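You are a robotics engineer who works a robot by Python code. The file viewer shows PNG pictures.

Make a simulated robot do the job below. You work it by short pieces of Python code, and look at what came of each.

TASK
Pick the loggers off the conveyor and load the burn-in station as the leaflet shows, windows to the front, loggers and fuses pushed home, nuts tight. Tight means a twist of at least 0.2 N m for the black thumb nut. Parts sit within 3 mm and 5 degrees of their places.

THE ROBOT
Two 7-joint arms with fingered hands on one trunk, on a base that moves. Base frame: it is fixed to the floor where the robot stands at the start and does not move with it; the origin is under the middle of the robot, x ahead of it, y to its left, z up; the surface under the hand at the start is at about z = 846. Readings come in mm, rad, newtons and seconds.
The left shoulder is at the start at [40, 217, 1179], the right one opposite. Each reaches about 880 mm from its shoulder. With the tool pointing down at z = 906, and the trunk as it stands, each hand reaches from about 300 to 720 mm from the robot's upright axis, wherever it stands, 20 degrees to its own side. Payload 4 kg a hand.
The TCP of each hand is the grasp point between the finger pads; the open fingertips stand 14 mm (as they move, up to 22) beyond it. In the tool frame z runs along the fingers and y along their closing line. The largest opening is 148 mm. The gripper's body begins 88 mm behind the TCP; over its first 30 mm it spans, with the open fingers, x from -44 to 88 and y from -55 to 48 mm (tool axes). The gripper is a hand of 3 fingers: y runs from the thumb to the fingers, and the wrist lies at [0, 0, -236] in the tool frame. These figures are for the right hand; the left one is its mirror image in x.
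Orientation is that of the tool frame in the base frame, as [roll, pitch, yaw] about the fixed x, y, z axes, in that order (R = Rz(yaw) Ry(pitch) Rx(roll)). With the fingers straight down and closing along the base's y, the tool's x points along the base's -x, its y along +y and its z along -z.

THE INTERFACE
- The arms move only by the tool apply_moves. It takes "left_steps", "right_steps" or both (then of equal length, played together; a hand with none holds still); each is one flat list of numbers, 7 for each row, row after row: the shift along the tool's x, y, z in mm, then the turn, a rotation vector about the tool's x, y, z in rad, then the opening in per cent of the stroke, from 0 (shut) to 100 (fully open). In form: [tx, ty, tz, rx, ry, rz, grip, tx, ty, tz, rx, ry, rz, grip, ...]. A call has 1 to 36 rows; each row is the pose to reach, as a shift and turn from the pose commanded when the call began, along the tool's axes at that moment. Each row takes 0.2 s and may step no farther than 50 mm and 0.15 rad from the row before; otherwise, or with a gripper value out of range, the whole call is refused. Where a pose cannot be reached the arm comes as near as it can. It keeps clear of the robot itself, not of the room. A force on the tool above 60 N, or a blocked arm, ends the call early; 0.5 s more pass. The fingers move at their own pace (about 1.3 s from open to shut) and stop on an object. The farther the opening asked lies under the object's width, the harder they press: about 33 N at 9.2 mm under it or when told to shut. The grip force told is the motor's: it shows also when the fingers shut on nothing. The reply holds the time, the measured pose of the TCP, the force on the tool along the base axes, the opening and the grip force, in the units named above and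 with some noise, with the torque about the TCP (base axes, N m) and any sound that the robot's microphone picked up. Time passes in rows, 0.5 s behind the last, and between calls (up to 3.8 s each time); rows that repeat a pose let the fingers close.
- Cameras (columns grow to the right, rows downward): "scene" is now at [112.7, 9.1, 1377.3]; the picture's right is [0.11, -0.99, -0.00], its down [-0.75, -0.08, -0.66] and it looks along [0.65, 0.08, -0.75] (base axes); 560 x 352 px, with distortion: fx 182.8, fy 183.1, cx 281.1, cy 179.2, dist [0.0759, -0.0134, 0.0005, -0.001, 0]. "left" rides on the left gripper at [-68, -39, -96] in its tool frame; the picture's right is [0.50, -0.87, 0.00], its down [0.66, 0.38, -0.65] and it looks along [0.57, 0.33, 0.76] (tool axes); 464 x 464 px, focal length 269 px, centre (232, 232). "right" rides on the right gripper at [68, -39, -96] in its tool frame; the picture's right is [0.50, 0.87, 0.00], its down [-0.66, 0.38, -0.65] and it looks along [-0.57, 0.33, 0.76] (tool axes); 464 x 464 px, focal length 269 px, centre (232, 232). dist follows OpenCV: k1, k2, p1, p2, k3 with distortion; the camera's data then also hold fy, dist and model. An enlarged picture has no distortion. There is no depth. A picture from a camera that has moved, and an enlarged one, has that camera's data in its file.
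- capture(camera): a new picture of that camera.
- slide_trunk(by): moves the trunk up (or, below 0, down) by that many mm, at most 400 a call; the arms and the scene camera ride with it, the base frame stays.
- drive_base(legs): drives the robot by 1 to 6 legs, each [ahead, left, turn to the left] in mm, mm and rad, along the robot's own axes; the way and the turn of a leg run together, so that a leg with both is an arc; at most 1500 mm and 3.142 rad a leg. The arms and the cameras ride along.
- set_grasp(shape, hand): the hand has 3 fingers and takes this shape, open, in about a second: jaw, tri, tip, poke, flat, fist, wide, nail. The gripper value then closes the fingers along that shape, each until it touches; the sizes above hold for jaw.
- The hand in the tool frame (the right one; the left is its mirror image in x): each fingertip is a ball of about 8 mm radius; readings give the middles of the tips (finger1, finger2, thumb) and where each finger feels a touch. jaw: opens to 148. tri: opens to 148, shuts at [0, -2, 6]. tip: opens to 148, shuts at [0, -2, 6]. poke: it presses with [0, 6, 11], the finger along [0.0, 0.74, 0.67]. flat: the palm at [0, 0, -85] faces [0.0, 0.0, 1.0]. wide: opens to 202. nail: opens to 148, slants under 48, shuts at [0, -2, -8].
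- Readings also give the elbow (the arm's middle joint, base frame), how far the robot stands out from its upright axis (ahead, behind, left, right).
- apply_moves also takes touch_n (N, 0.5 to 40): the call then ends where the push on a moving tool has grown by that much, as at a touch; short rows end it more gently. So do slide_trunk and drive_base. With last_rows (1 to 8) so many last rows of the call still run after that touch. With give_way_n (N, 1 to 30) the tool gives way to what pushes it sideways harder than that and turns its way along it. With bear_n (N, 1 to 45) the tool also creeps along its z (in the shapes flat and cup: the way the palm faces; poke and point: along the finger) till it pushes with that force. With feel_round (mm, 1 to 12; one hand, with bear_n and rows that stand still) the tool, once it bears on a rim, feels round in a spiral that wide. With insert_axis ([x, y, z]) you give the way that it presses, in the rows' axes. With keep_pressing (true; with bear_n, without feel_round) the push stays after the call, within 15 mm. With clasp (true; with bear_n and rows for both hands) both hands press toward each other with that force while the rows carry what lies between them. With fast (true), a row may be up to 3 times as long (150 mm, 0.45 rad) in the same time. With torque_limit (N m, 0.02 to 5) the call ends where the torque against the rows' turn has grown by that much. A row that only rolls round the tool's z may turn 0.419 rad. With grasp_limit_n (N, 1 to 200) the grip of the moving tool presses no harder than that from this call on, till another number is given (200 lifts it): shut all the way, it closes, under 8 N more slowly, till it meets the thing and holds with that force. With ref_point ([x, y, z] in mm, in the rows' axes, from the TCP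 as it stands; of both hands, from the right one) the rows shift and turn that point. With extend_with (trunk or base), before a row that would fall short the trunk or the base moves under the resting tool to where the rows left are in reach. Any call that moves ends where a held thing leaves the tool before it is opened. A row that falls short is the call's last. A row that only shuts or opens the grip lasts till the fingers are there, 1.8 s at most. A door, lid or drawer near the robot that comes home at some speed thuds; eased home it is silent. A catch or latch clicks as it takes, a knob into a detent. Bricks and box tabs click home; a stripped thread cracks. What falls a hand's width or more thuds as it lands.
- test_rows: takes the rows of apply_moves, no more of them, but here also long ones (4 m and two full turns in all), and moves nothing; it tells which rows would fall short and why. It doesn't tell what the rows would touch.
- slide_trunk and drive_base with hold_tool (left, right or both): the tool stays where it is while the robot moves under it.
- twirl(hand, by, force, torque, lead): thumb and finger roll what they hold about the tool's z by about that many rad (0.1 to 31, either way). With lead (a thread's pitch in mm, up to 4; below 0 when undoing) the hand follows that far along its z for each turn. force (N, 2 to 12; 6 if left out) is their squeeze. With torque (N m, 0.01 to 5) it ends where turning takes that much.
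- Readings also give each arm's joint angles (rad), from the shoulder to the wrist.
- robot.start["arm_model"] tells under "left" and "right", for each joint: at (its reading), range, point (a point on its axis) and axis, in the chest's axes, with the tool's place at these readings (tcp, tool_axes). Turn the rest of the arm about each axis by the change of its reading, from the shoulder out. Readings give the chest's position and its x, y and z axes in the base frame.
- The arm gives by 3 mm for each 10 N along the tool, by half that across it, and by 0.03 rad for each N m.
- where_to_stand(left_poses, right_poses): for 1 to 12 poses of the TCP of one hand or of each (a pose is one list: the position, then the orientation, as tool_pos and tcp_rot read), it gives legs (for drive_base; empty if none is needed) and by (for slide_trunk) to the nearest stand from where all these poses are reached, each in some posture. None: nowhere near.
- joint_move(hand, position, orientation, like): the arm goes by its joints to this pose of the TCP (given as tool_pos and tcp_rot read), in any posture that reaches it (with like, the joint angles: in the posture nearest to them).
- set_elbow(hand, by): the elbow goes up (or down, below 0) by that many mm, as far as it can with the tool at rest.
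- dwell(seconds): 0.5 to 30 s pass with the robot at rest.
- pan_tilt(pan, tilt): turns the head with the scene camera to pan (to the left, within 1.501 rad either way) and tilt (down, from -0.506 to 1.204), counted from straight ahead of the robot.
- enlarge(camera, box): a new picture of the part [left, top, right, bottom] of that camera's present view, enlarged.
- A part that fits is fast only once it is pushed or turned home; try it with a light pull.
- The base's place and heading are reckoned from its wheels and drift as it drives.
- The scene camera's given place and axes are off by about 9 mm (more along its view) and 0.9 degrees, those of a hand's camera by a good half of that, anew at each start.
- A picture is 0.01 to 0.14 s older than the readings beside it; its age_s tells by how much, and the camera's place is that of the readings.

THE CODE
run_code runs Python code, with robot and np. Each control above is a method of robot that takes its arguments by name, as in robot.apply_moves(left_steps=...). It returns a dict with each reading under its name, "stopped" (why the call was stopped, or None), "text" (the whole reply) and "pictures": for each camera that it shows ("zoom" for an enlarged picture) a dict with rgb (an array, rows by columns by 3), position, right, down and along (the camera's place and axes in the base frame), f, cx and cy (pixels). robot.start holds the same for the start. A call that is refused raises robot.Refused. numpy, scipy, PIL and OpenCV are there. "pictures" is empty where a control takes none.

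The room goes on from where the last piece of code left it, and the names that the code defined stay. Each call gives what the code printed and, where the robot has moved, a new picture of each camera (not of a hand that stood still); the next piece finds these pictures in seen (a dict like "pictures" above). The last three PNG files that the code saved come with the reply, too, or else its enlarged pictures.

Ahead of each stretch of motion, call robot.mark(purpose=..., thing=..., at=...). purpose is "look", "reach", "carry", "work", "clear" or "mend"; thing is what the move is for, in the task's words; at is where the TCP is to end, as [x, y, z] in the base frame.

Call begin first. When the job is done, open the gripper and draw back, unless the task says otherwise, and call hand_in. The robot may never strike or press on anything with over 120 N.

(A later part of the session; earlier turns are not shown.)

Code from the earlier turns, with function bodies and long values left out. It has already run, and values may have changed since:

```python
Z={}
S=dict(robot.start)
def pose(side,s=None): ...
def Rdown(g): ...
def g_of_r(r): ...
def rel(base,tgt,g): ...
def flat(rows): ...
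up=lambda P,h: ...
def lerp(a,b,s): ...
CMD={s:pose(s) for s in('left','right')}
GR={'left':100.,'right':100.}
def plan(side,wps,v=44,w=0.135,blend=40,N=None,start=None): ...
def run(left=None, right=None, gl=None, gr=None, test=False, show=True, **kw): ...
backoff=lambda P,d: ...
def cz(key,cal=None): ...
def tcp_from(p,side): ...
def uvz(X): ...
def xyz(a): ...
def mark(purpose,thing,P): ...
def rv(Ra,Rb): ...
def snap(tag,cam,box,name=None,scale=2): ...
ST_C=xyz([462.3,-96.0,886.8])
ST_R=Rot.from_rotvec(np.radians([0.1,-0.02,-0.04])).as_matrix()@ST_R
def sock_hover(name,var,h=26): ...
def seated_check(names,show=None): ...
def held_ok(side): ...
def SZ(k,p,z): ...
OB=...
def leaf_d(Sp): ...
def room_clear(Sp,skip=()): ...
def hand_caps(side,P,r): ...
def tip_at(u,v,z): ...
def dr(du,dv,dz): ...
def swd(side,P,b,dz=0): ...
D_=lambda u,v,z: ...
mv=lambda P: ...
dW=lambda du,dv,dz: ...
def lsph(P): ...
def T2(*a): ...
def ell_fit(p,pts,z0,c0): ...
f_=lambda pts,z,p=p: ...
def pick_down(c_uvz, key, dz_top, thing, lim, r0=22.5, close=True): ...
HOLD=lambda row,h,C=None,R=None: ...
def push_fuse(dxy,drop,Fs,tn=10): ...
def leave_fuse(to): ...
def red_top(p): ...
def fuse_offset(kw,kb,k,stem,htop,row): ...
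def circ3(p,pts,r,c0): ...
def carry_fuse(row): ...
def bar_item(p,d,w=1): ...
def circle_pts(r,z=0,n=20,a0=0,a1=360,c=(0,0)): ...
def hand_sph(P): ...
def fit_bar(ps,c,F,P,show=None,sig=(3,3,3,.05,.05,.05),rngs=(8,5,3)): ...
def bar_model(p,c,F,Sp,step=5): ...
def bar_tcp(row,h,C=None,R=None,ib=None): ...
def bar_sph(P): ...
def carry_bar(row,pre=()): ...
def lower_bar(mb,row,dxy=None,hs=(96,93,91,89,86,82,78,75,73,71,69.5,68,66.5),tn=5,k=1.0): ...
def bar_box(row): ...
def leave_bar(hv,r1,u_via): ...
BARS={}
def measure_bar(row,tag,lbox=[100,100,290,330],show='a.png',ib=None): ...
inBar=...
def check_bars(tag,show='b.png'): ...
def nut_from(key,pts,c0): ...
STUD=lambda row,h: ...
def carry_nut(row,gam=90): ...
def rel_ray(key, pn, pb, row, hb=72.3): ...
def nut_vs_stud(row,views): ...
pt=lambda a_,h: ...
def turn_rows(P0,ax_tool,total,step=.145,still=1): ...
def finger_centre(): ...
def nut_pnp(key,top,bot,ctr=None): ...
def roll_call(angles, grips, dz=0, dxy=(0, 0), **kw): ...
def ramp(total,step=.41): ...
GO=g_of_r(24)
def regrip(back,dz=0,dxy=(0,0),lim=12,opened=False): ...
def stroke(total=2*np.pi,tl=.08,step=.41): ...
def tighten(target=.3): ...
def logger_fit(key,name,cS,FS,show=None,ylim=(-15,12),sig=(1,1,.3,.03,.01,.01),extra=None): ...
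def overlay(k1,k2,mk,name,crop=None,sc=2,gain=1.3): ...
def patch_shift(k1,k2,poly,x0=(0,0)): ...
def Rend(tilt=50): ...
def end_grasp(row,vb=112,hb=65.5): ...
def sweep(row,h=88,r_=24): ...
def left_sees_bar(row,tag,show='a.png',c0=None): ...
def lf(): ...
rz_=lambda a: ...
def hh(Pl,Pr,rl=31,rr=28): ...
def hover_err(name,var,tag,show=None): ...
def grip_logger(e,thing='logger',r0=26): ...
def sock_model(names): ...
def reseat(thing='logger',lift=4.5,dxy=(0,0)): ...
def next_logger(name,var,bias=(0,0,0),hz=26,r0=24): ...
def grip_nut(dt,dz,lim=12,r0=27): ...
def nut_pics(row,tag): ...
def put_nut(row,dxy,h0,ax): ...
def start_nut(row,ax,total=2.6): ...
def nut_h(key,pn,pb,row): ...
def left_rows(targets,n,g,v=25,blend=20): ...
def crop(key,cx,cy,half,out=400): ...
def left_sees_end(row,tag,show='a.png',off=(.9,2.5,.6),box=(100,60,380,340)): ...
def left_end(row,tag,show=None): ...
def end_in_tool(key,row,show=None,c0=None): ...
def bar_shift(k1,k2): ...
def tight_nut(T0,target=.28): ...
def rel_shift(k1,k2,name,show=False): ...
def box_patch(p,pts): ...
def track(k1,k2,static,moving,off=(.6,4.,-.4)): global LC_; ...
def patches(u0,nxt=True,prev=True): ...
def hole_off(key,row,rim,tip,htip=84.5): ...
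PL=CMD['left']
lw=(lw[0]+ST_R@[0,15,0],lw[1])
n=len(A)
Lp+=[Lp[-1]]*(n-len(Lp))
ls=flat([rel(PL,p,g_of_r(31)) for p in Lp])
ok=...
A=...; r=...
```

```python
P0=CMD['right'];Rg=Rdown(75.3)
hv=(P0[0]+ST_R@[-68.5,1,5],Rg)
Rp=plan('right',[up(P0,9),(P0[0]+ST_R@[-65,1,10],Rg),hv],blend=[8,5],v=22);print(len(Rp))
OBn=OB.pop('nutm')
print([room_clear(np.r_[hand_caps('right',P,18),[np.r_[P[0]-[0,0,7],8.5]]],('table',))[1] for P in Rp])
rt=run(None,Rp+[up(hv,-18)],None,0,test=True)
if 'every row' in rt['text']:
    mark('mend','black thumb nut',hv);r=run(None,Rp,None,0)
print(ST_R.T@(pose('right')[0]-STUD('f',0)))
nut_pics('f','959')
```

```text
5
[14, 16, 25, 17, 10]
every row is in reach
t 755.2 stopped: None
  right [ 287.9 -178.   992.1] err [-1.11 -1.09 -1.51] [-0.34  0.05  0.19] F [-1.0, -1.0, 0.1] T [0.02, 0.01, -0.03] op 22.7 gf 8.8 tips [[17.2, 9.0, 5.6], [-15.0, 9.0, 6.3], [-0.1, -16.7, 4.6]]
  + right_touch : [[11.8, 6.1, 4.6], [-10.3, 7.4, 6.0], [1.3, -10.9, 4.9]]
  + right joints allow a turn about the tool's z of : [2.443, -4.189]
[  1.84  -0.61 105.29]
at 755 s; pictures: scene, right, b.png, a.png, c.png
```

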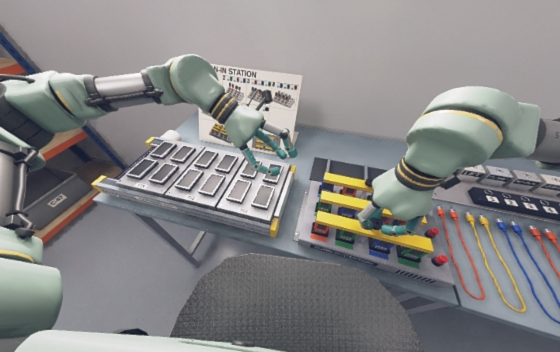

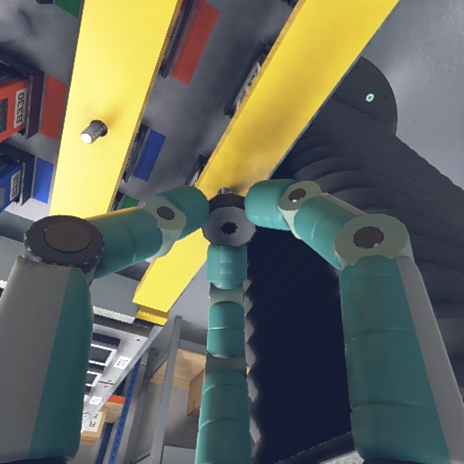

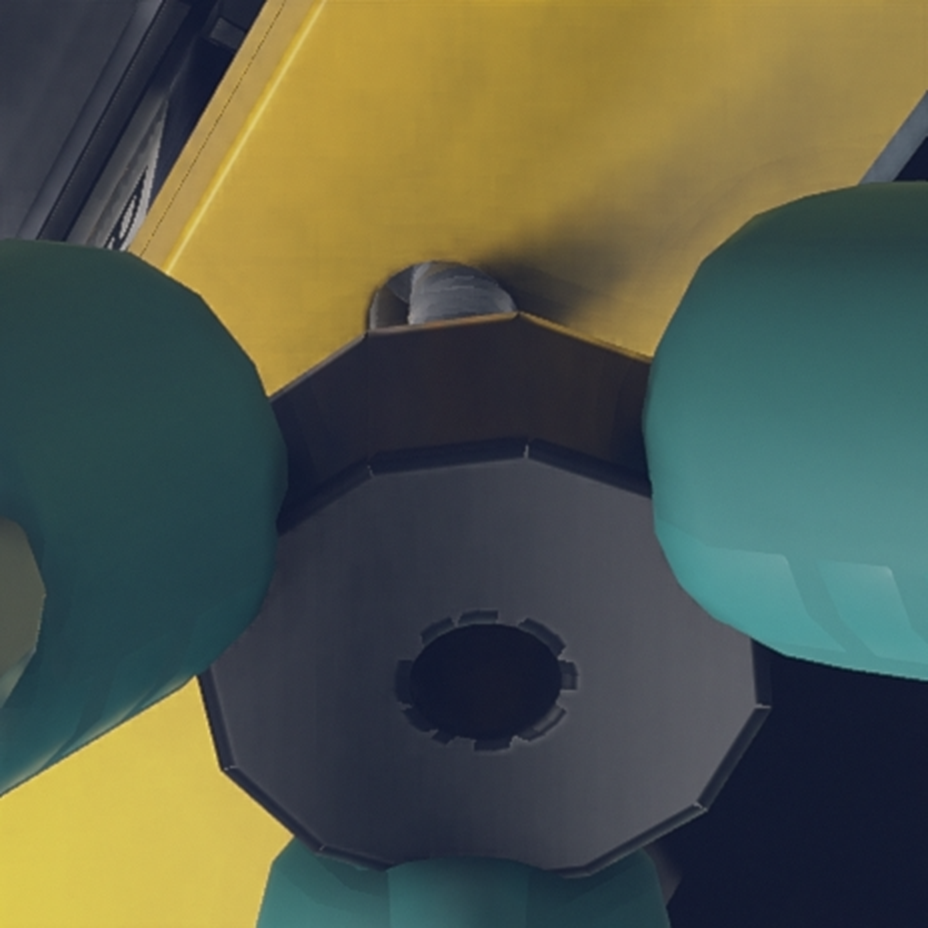

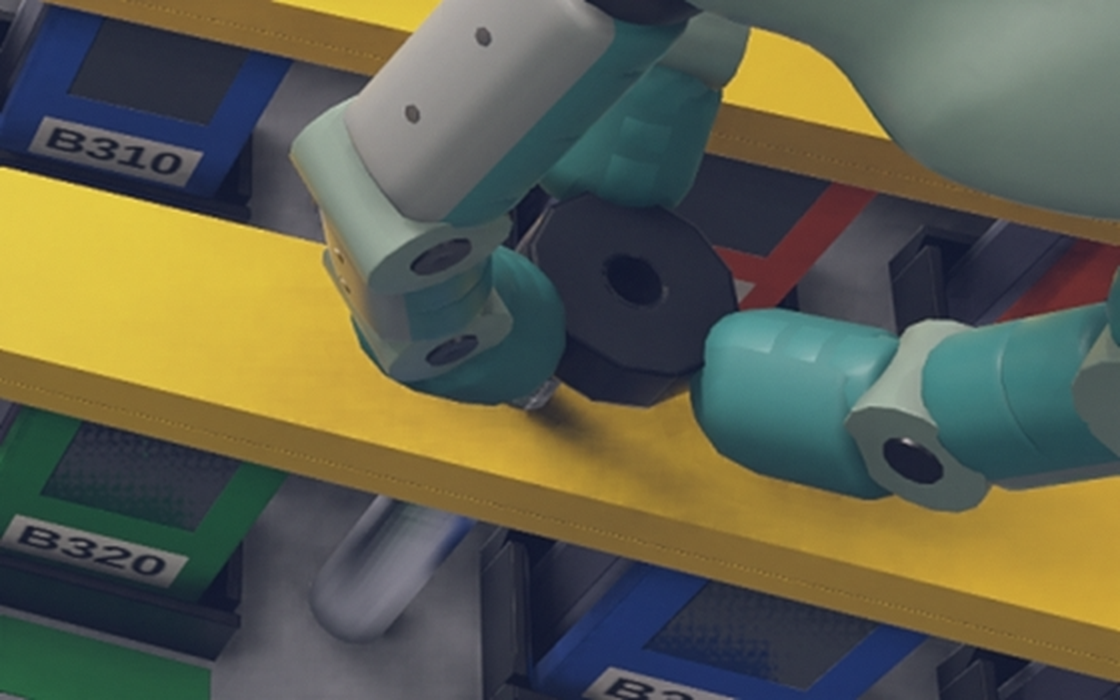

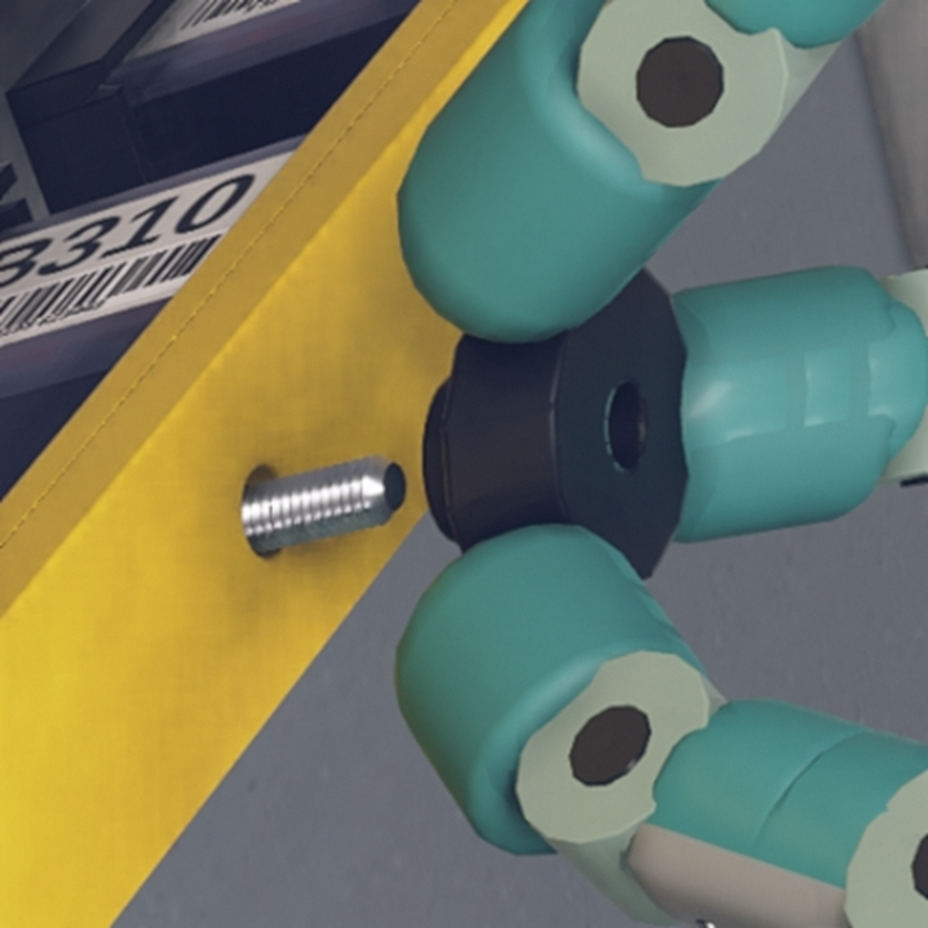

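```python
X=nut_vs_stud('f',[('r959',(487,680),(463,316)),('s959',(634,281),(531,390)),('l959',(626,426),(263,517))])
c,F=nut_pnp('r959',[(527,450),(370,470),(226,770),(322,850),(701,808),(765,707)],[(519,314),(367,335)])
```

```text
shifts [[-0.4, -1.2, -0.7], [-2.1, -0.1, -1.0], [-1.0, -1.9, 3.4]]
[0, 1] [ -0.66  -1.34 104.47] [0.23 0.23]
[0, 2] [ -0.41  -2.49 105.94] [0.18 0.18]
[1, 2] [ -0.67  -1.29 105.93] [0.81 0.81]
[0, 1, 2] [ -0.59  -1.75 105.46] [0.4  0.92 0.86]
pnp 2.1 in tool [0.3  2.05 0.83] axis leans [-2.56  0.25] yaw 22.309021648786473
at 755 s; pictures: none, as the robot has not moved
```

```python
r,ht=put_nut('f',[.2,1.55],105.2,None)
nut_pics('f','960')
```

```text
t 757.4 stopped: stopped in row 7 (right hand): the force on the tool changed by as much as was asked; the commanded pose now lies on the row's line, as far along as the tool got
  right [ 289.6 -175.4  978.1] err [ 0.01  0.06 -0.71] [-0.27  0.11  0.19] F [0.7, 0.2, 1.4] T [0.04, 0.04, 0.01] op 22.4 gf 9.9 tips [[15.8, 10.7, 5.1], [-14.8, 8.0, 5.9], [0.4, -15.8, 4.9]]
  + right_touch : [[11.8, 6.9, 5.1], [-10.1, 7.1, 6.2], [1.3, -11.0, 5.7]]
  + right joints allow a turn about the tool's z of : [2.443, -4.189]
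  + stopped in row 7 (right hand) : the force on the tool changed by as much as was asked; the commanded pose now lies on the row's line, as far along as the tool got
moved [  0.98   2.92 -14.01] top at 91.1948901923698 None [0.7, 0.2, 1.4]
at 757 s; pictures: scene, right, b.png, a.png, c.png
```

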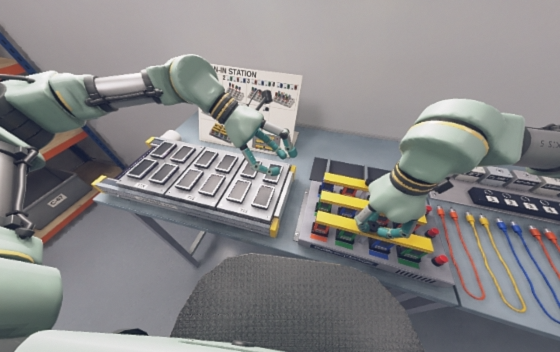

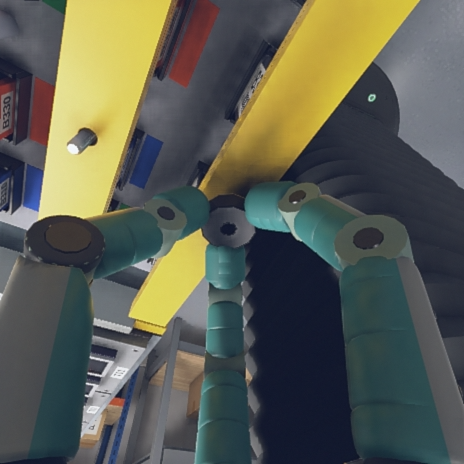

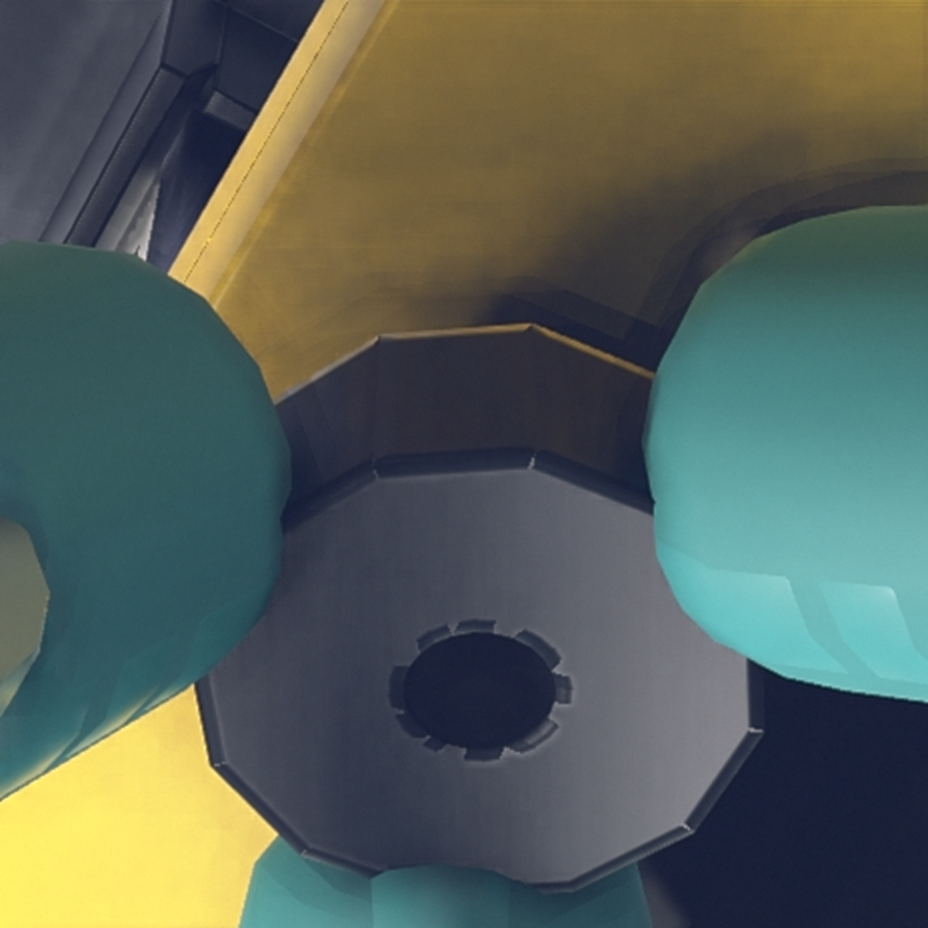

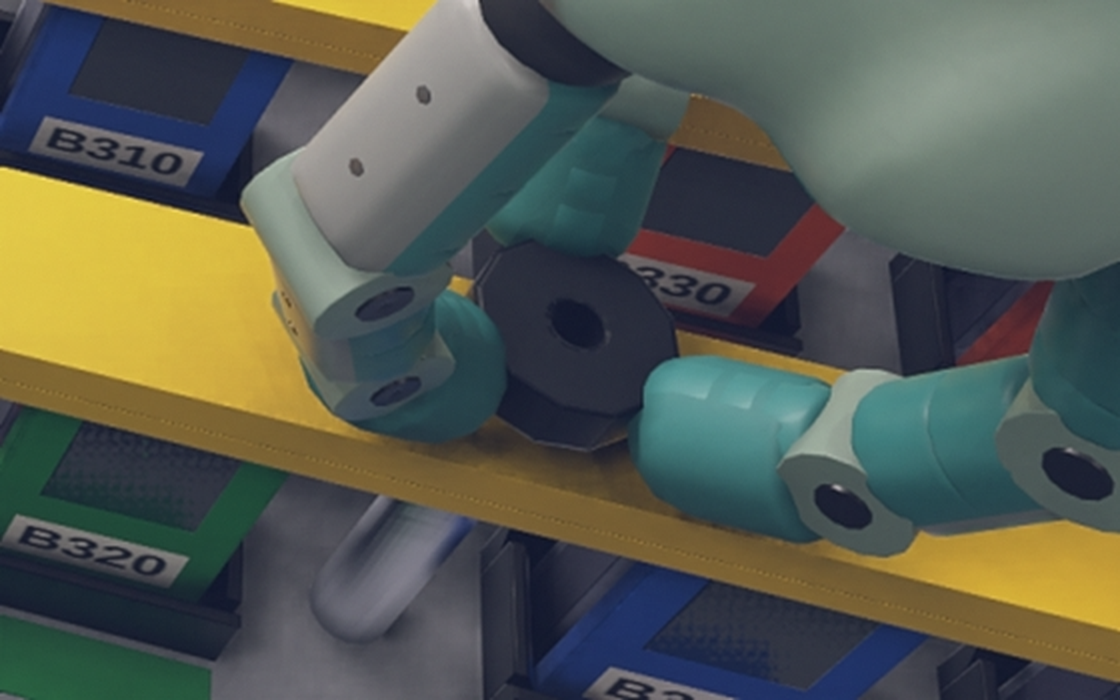

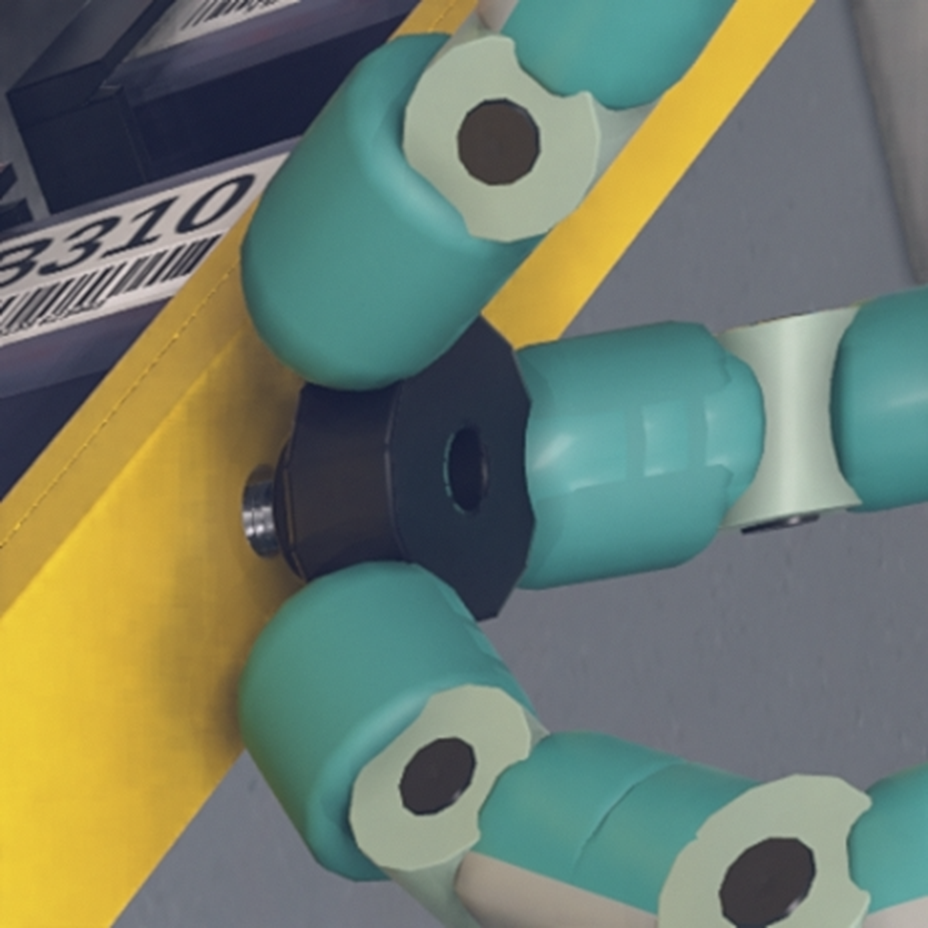

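```python
OB['nutf']=((lambda u:(tuple(u-[13,13,15]),tuple(u+[13,13,0])))(uvz(STUD('f',91.6))))
P0=CMD['right'];gb=(STUD('m',72.3)+ST_R@[-7,0,0],Rdown(75.3));hv=up(gb,20)
Rp=[P0,up(P0,5)]+plan('right',[up(P0,23),(hv[0]+ST_R@[-3,0,22],hv[1]),hv],start=up(P0,5),blend=[10,15],v=26)
rs=[24,24,24,28.5]+[33.2]*20
print(len(Rp),[room_clear(hand_caps('right',P,r_)) for P,r_ in zip(Rp,rs)],room_clear(hand_caps('right',gb,33.2),('barm',)))
mark('mend','yellow bar',hv)
r=run(None,Rp,None,[g_of_r(x) for x in rs[:len(Rp)]]);print(r.get('heard'))
snap('r961w','right',[60,0,464,380],'a.png',2);snap('r961','right',[160,130,320,290],'b.png',2)
Pt=tcp_from(Z['r961w'],'right');print(ST_R.T@(Pt[0]-STUD('m',0)),ST_R.T@(pose('right')[0]-STUD('m',0)),rv(Pt[1],Rdown(75.3)))
cb,Fb,q=fit_bar([cz('r961w'),cz('r961')],STUD('m',72.3),ST_R,Pt,rngs=(10,6,4));print(ST_R.T@(cb-STUD('m',0)),rv(Fb,ST_R),q,'rel',ST_R.T@(cb-Pt[0]),'yaw to hand',rv(Pt[1].T@Fb,Rdown(75.3).T@ST_R))
```

```text
7 [('nutf', -3), ('nutf', -3), ('nutf', 5), ('nutf', 12), ('nutf', 20), ('barm', 17), ('barm', 8)] ('loggers', 6)
t 759.9 stopped: None
  right [ 347.3 -195.   978.3] err [ 0.09 -2.08 -0.81] [-0.12 -0.24  0.19] F [0.5, -0.2, -0.3] T [0.0, 0.0, -0.01] op 50.2 gf 0.0 tips [[29.2, 16.8, 6.1], [-29.2, 16.5, 6.3], [-0.3, -32.7, 5.8]]
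  + right joints allow a turn about the tool's z of : [2.618, -4.014]
None
[-6.26 -1.92 91.66] [-6.38 -1.96 91.5 ] [-0.14 -0.17  0.15]
[ 0.06 -0.2  73.27] [0.35 0.87 0.25] (0.17, 138, 153) rel [  6.32   1.72 -18.39] yaw to hand [-1.13 -0.21 -0.1 ]
at 760 s; pictures: scene, right, a.png, b.png
```

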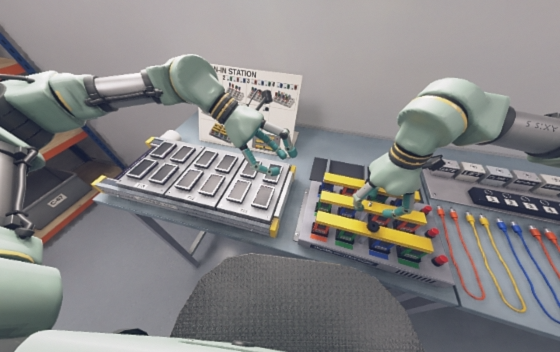

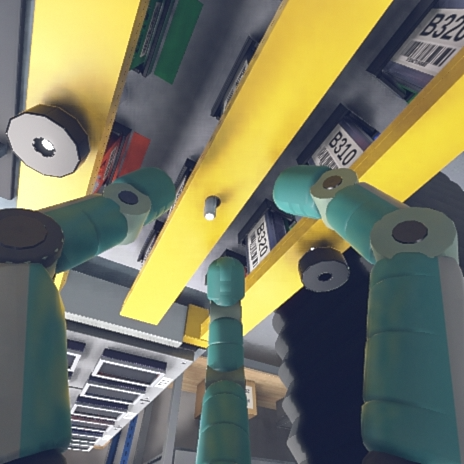

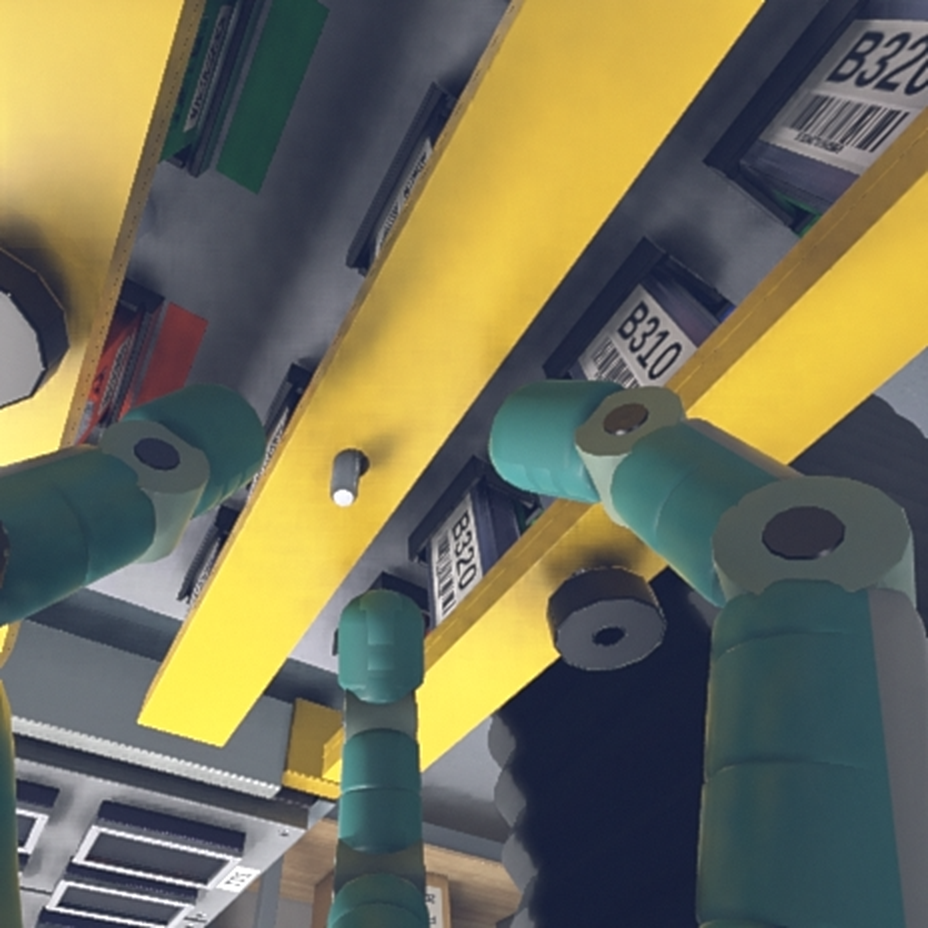

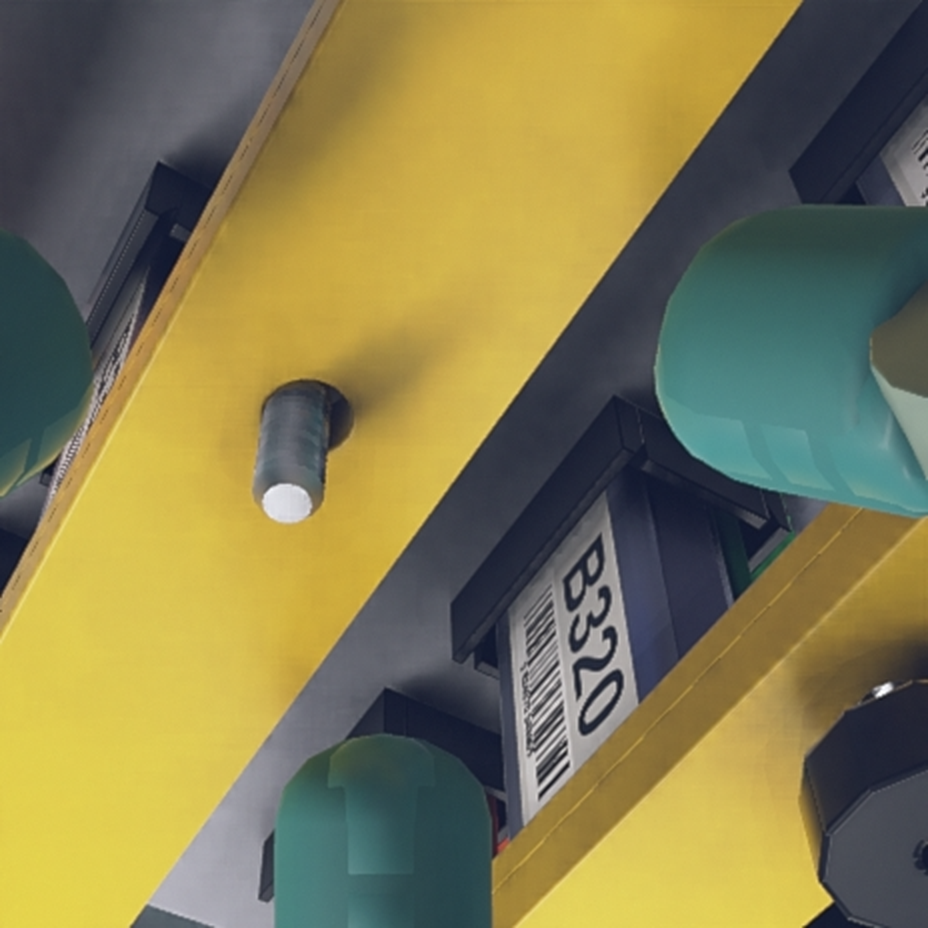

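```python
P0=CMD['right'];dv=np.array([-1.4,1.9,-19.4]);Pg=(P0[0]+ST_R@dv,P0[1]);mark('mend','yellow bar',Pg)
Rp=[(P0[0]+ST_R@(dv*[1,1,.38]),P0[1]),(P0[0]+ST_R@(dv*[1,1,.82]),P0[1]),Pg,Pg,Pg]
r=run(None,Rp,None,[g_of_r(33.2)]*3+[0,0],grasp_limit_n=13);print(r.get('heard'))
snap('r962','right',[160,160,320,300],'c.png',2)
if not r['stopped'] and held_ok('right'):
    P0=CMD['right'];mark('mend','yellow bar',up(P0,36))
    r=run(None,[up(P0,h) for h in(3,8,13,18,24,30,36)],None,0,touch_n=7);print(r.get('heard'),ST_R.T@(pose('right')[0]-STUD('m',0)))
    snap('r963w','right',[60,0,464,380],'b.png',2);snap('r963','right',[160,160,320,300])
    Pt=tcp_from(Z['r963w'],'right');cb,Fb,q=fit_bar([cz('r963w'),cz('r963')],Pt[0]+Pt[1]@[1.5,-10,-4],Pt[1]@inBar[1],Pt,rngs=(14,10,6,4));print(ST_R.T@(cb-STUD('m',0)),rv(Fb,ST_R),q,'in tool',Pt[1].T@(cb-Pt[0]))
```

```text
t 762.2 stopped: None
  right [ 346.4 -191.6  959.2] err [ 0.05 -0.91 -0.51] [-0.18 -0.23  0.14] F [0.6, -0.4, -0.2] T [0.01, 0.02, 0.0] op 37.0 gf 13.6 tips [[12.8, 10.4, 4.2], [-14.6, 11.1, 2.3], [0.0, -29.3, 5.1]]
  + left_mean force : [-0.09, -0.17, -0.08]
  + right_mean force : [-0.24, -0.05, -0.1]
  + right_touch : [[12.8, 4.8, 3.7], [-15.0, 5.6, 2.6], [-0.4, -23.8, 5.7]]
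  + right joints allow a turn about the tool's z of : [2.618, -4.014]
None
t 764.2 stopped: None
  right [ 346.5 -191.2  994.5] err [ 0.15 -0.51 -1.21] [-0.15 -0.35  0.19] F [-0.3, 0.1, -1.1] T [0.02, 0.03, 0.01] op 35.2 gf 13.2 tips [[7.6, 9.7, 2.4], [-10.2, 9.9, 1.0], [0.3, -29.7, 6.0]]
  + right_touch : [[6.7, 3.8, 3.8], [-8.7, 3.7, 2.9], [0.1, -25.0, 5.2]]
  + right joints allow a turn about the tool's z of : [2.618, -4.014]
None [ -8.13   1.54 107.69]
[  2.3    0.32 113.29] [-0.31  6.91 -1.5 ] (0.22, 104, 127) in tool [  1.15 -11.64  -5.16]
at 764 s; pictures: scene, right, c.png, b.png
```

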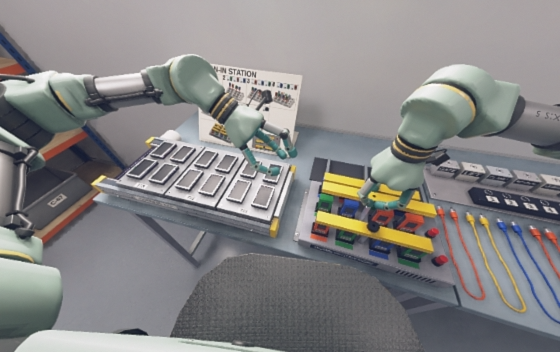

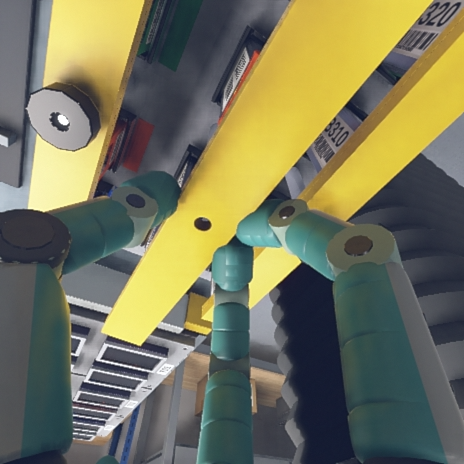

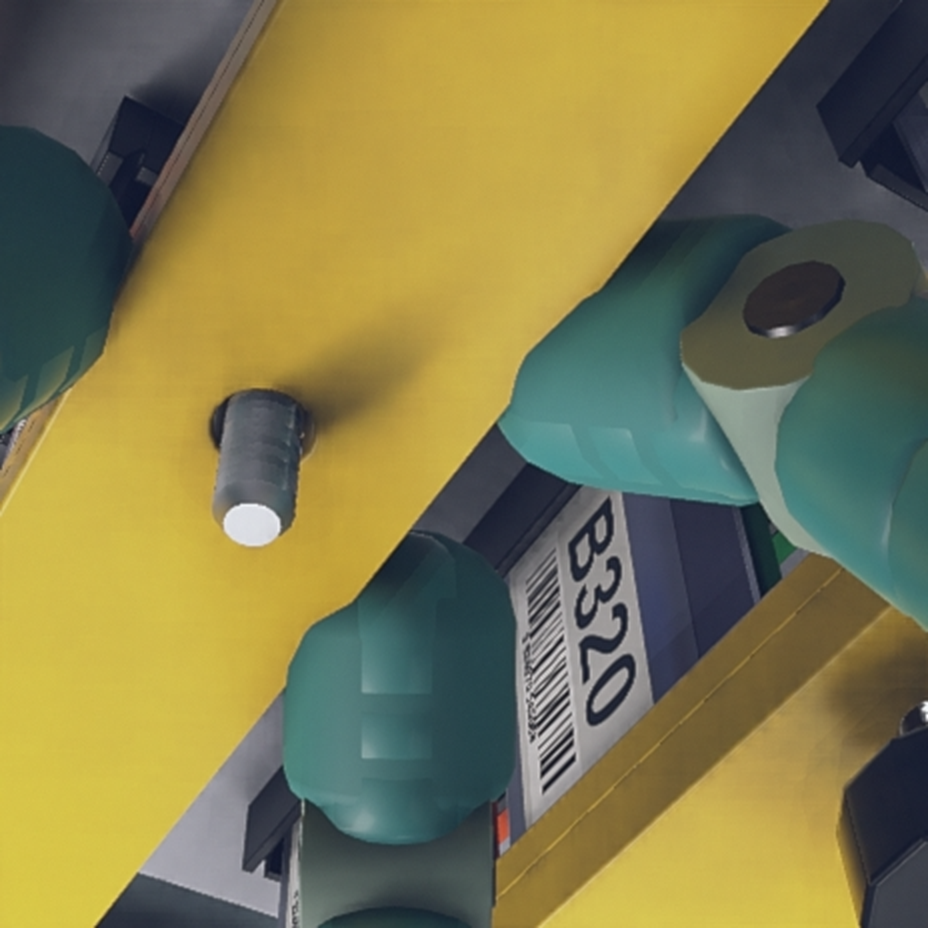

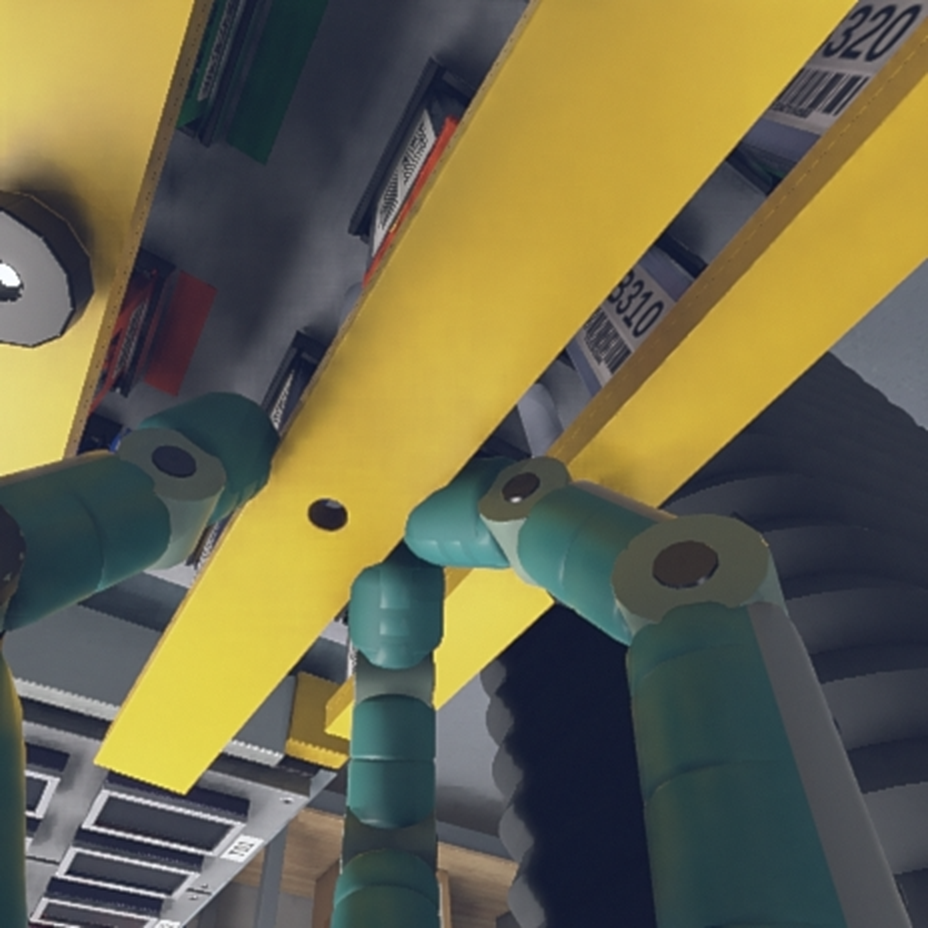

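```python
OB_barm=OB.pop('barm')
ib=(Pt[1].T@(cb-Pt[0]),Pt[1].T@Fb);P0=CMD['right']
cT=BARS[11][0]+ST_R@[6,0,0];Rt=ST_R@ib[1].T;PT=(cT-Rt@ib[0],Rt);hv=up(PT,7)
Rp=plan('right',[(P0[0]+ST_R@[30,4,10],P0[1]),(P0[0]+ST_R@[125,22,10],lerp(P0,hv,.6)[1]),(hv[0]+ST_R@[-4,0,50],Rt),hv],blend=[15,30,25],v=36)
cl=[room_clear(np.r_[bar_sph(P),hand_caps('right',P,25)],('table',)) for P in Rp];print(len(Rp),cl)
print([hh(CMD['left'],P) for P in Rp[::3]])
rt=run(None,Rp+[PT],None,0,test=True)
if 'every row' in rt['text'] and min(x[1] for x in cl[1:])>5:
    mark('mend','yellow bar',PT);r=run(None,Rp,None,0)
    z0=pose('right')[0]
    if not r['stopped']:
        r=run(None,[up(hv,-h) for h in(3,5,7,9,11,13)],None,0,touch_n=3);print(pose('right')[0]-z0,r.get('heard'))
        CMD['right']=(np.r_[hv[0][:2],hv[0][2]+pose('right')[0][2]-z0[2]],hv[1])
snap('r964w','right',[60,0,464,380],'b.png',2);snap('r964','right',[160,160,320,300])
Pt=tcp_from(Z['r964w'],'right');cb,Fb,q=fit_bar([cz('r964w'),cz('r964')],Pt[0]+Pt[1]@ib[0],Pt[1]@ib[1],Pt,rngs=(14,10,6,4));print(uvz(cb),rv(Fb,ST_R),q,'in tool',Pt[1].T@(cb-Pt[0]))
seated_check(['m0','m1','m2','m3'],'a.png')
```

```text
10 [('loggers', 21), ('nutb', 18), ('nutb', 18), ('nutb', 16), ('nutb', 20), ('nutb', 26), ('nutb', 28), ('barb', 30), ('deck', 25), ('deck', 22)]
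[np.float64(149.0), np.float64(143.0), np.float64(173.0), np.float64(170.0)]
every row is in reach
t 767.4 stopped: None
  right [ 521.8 -193.7  875.6] err [-0.6   2.4   0.72] [ 0.05  0.01 -0.05] F [-0.2, 0.6, -1.8] T [-0.02, 0.0, 0.0] op 34.5 gf 13.5 tips [[8.1, 9.2, 2.1], [-8.5, 9.8, 2.7], [-0.1, -31.4, 6.1]]
  + right_touch : [[7.2, 3.1, 5.1], [-9.1, 2.7, 3.5], [-0.2, -25.6, 5.8]]
  + right joints allow a turn about the tool's z of : [2.793, -3.84]
t 769.0 stopped: stopped in row 6 (right hand): the force on the tool changed by as much as was asked; the commanded pose now lies on the row's line, as far along as the tool got
  right [ 521.8 -194.8  869.6] err [-0.6   1.3   7.72] [ 0.05  0.01 -0.05] F [0.0, 0.2, -0.8] T [0.01, 0.01, -0.04] op 34.1 gf 13.2 tips [[5.8, 10.1, 2.2], [-7.4, 8.3, 1.1], [0.1, -30.1, 5.9]]
  + right_touch : [[6.5, 4.8, 5.2], [-6.6, 4.2, 4.2], [-0.2, -25.4, 5.4]]
  + right joints allow a turn about the tool's z of : [2.793, -3.84]
  + stopped in row 6 (right hand) : the force on the tool changed by as much as was asked; the commanded pose now lies on the row's line, as far along as the tool got
[ 0.  -1.1 -6. ] None
[564.53 -54.15 875.37] [-0.5  -0.02  0.54] (0.19, 109, 129) in tool [  0.26 -11.44  -4.39]
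m0 (0.1, 77, 100) off [-0.    0.25  0.12] [-0.31  1.36  0.15]
m1 (0.14, 77, 100) off [-0.    0.16  0.42] [-0.31  1.31 -0.05]
m2 (0.28, 80, 100) off [-0.01  0.08  0.35] [-0.36  1.18 -1.31]
m3 (0.4, 93, 100) off [-0.01 -0.01  0.48] [-0.01  0.93 -1.59]
at 769 s; pictures: scene, right, b.png, a.png
```

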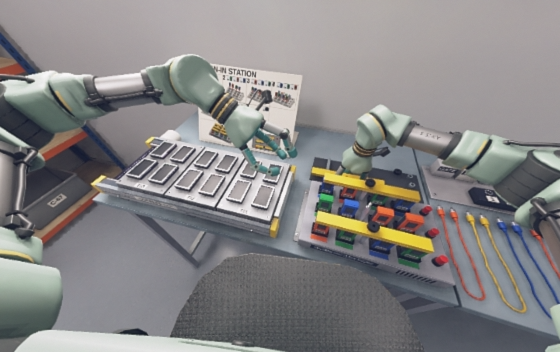

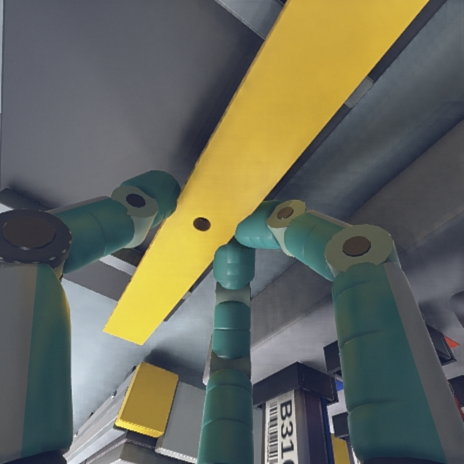

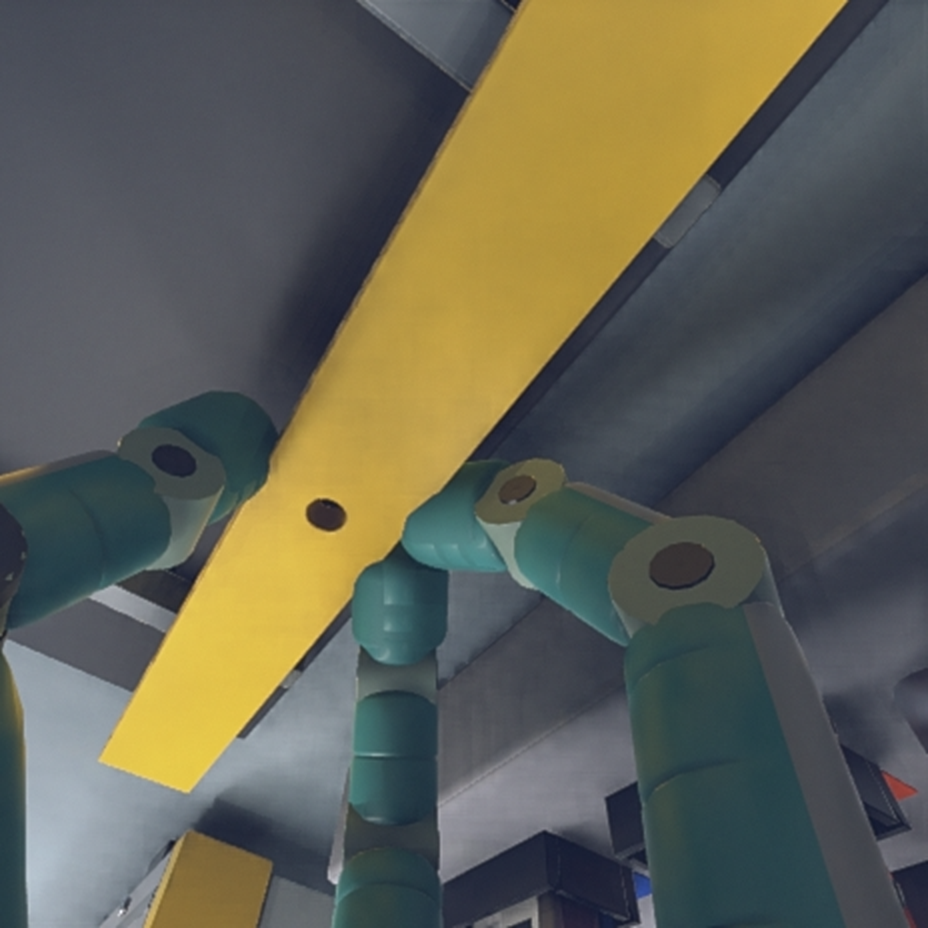

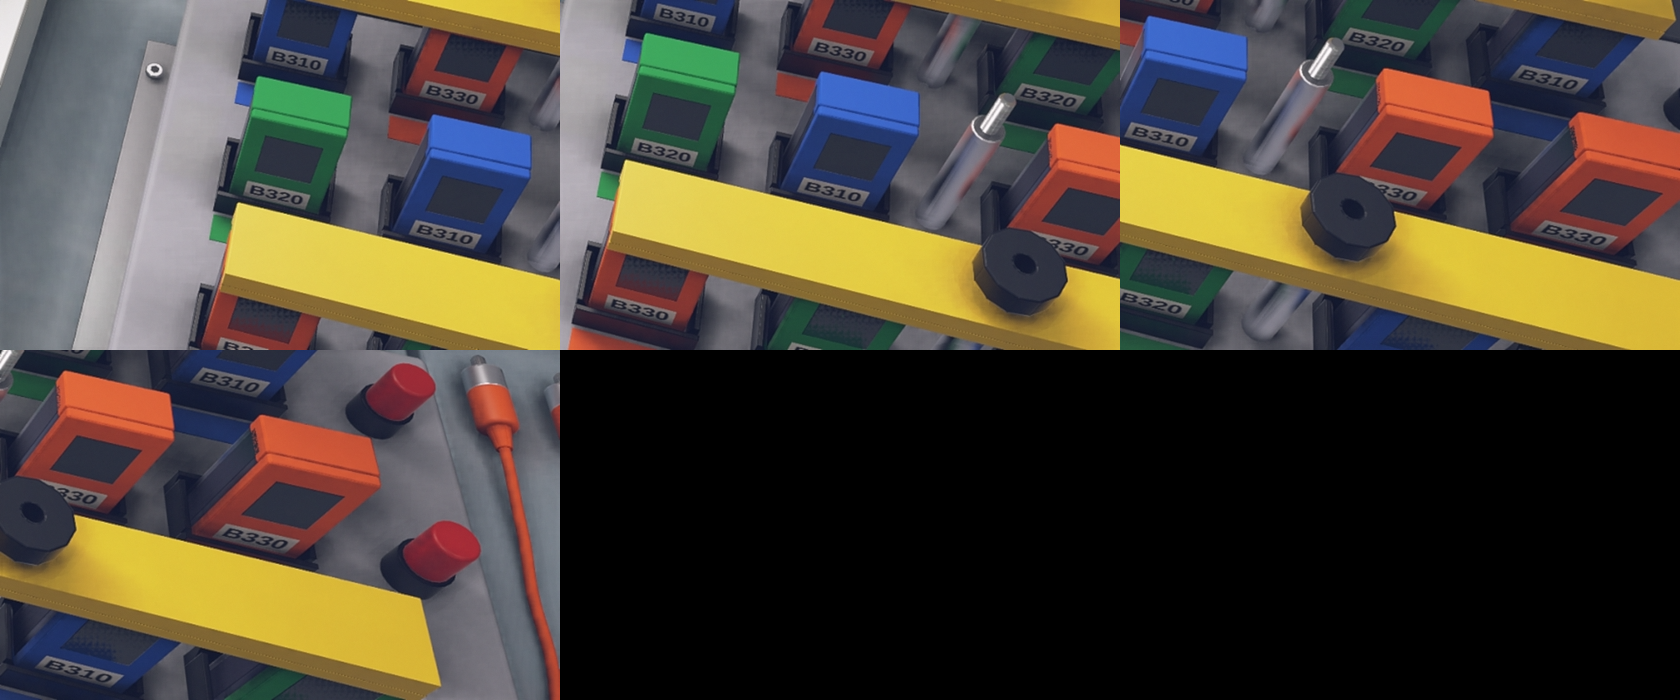

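```python
P0=up(CMD['right'],-1.0)
hv=sock_hover('m0','L',1.2+21);hv=(hv[0]+ST_R@[1.5,1.5,0],hv[1])
u0=uvz(P0[0]);uh=uvz(hv[0]);zt=ST_C[2]+102
Rp=[P0,P0,up(P0,6)]+plan('right',[up(P0,50),(xyz([540,u0[1]+30,zt]),lerp(P0,hv,.6)[1]),(xyz([uh[0]+8,uh[1]-2,zt]),hv[1]),hv],start=up(P0,6),blend=[20,30,12],v=36)
rs=[33,33,33,33,33,28.5]+[24]*20
cl=[room_clear(hand_caps('right',P,r_)) for P,r_ in zip(Rp,rs)];print(len(Rp),cl,[hh(CMD['left'],P) for P in Rp[-3:]],room_clear(hand_caps('right',up(hv,-21),24)))
rt=run(None,Rp+[up(hv,-30)],None,20,test=True)
if 'every row' in rt['text'] and min(c_[1] for c_ in cl)>3:
    mark('mend','logger',hv);r=run(None,Rp,None,[g_of_r(x) for x in rs[:len(Rp)]]);print(r.get('heard'))
    e=hover_err('m0','L','965','b.png')
```

```text
13 [('table', 5), ('table', 5), ('table', 11), ('table', 23), ('barb', 31), ('nutb', 29), ('nutb', 38), ('barb', 23), ('barb', 15), ('barb', 15), ('barb', 18), ('loggers', 14), ('loggers', 8)] [np.float64(51.0), np.float64(45.0), np.float64(43.0)] ('loggers', 1)
every row is in reach
t 772.0 stopped: None
  right [384.9 -85.3 970.9] err [ 0.37 -0.84  0.89] [ 0.04 -0.25  0.38] F [-0.6, 0.1, -1.0] T [0.02, -0.01, 0.04] op 31.8 gf 0.2 tips [[20.4, 11.6, 6.3], [-20.8, 11.4, 5.4], [0.1, -24.0, 6.4]]
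  + right joints allow a turn about the tool's z of : [1.92, -4.712]
None
station [1.64 1.19 0.54] [ 0.05 -0.02  0.07] (0.07, 88, 89) to go by picture [ -0.13  -0.23 -21.61] by reading [ -2.07  -0.78 -21.89]
at 772 s; pictures: scene, right, b.png
```

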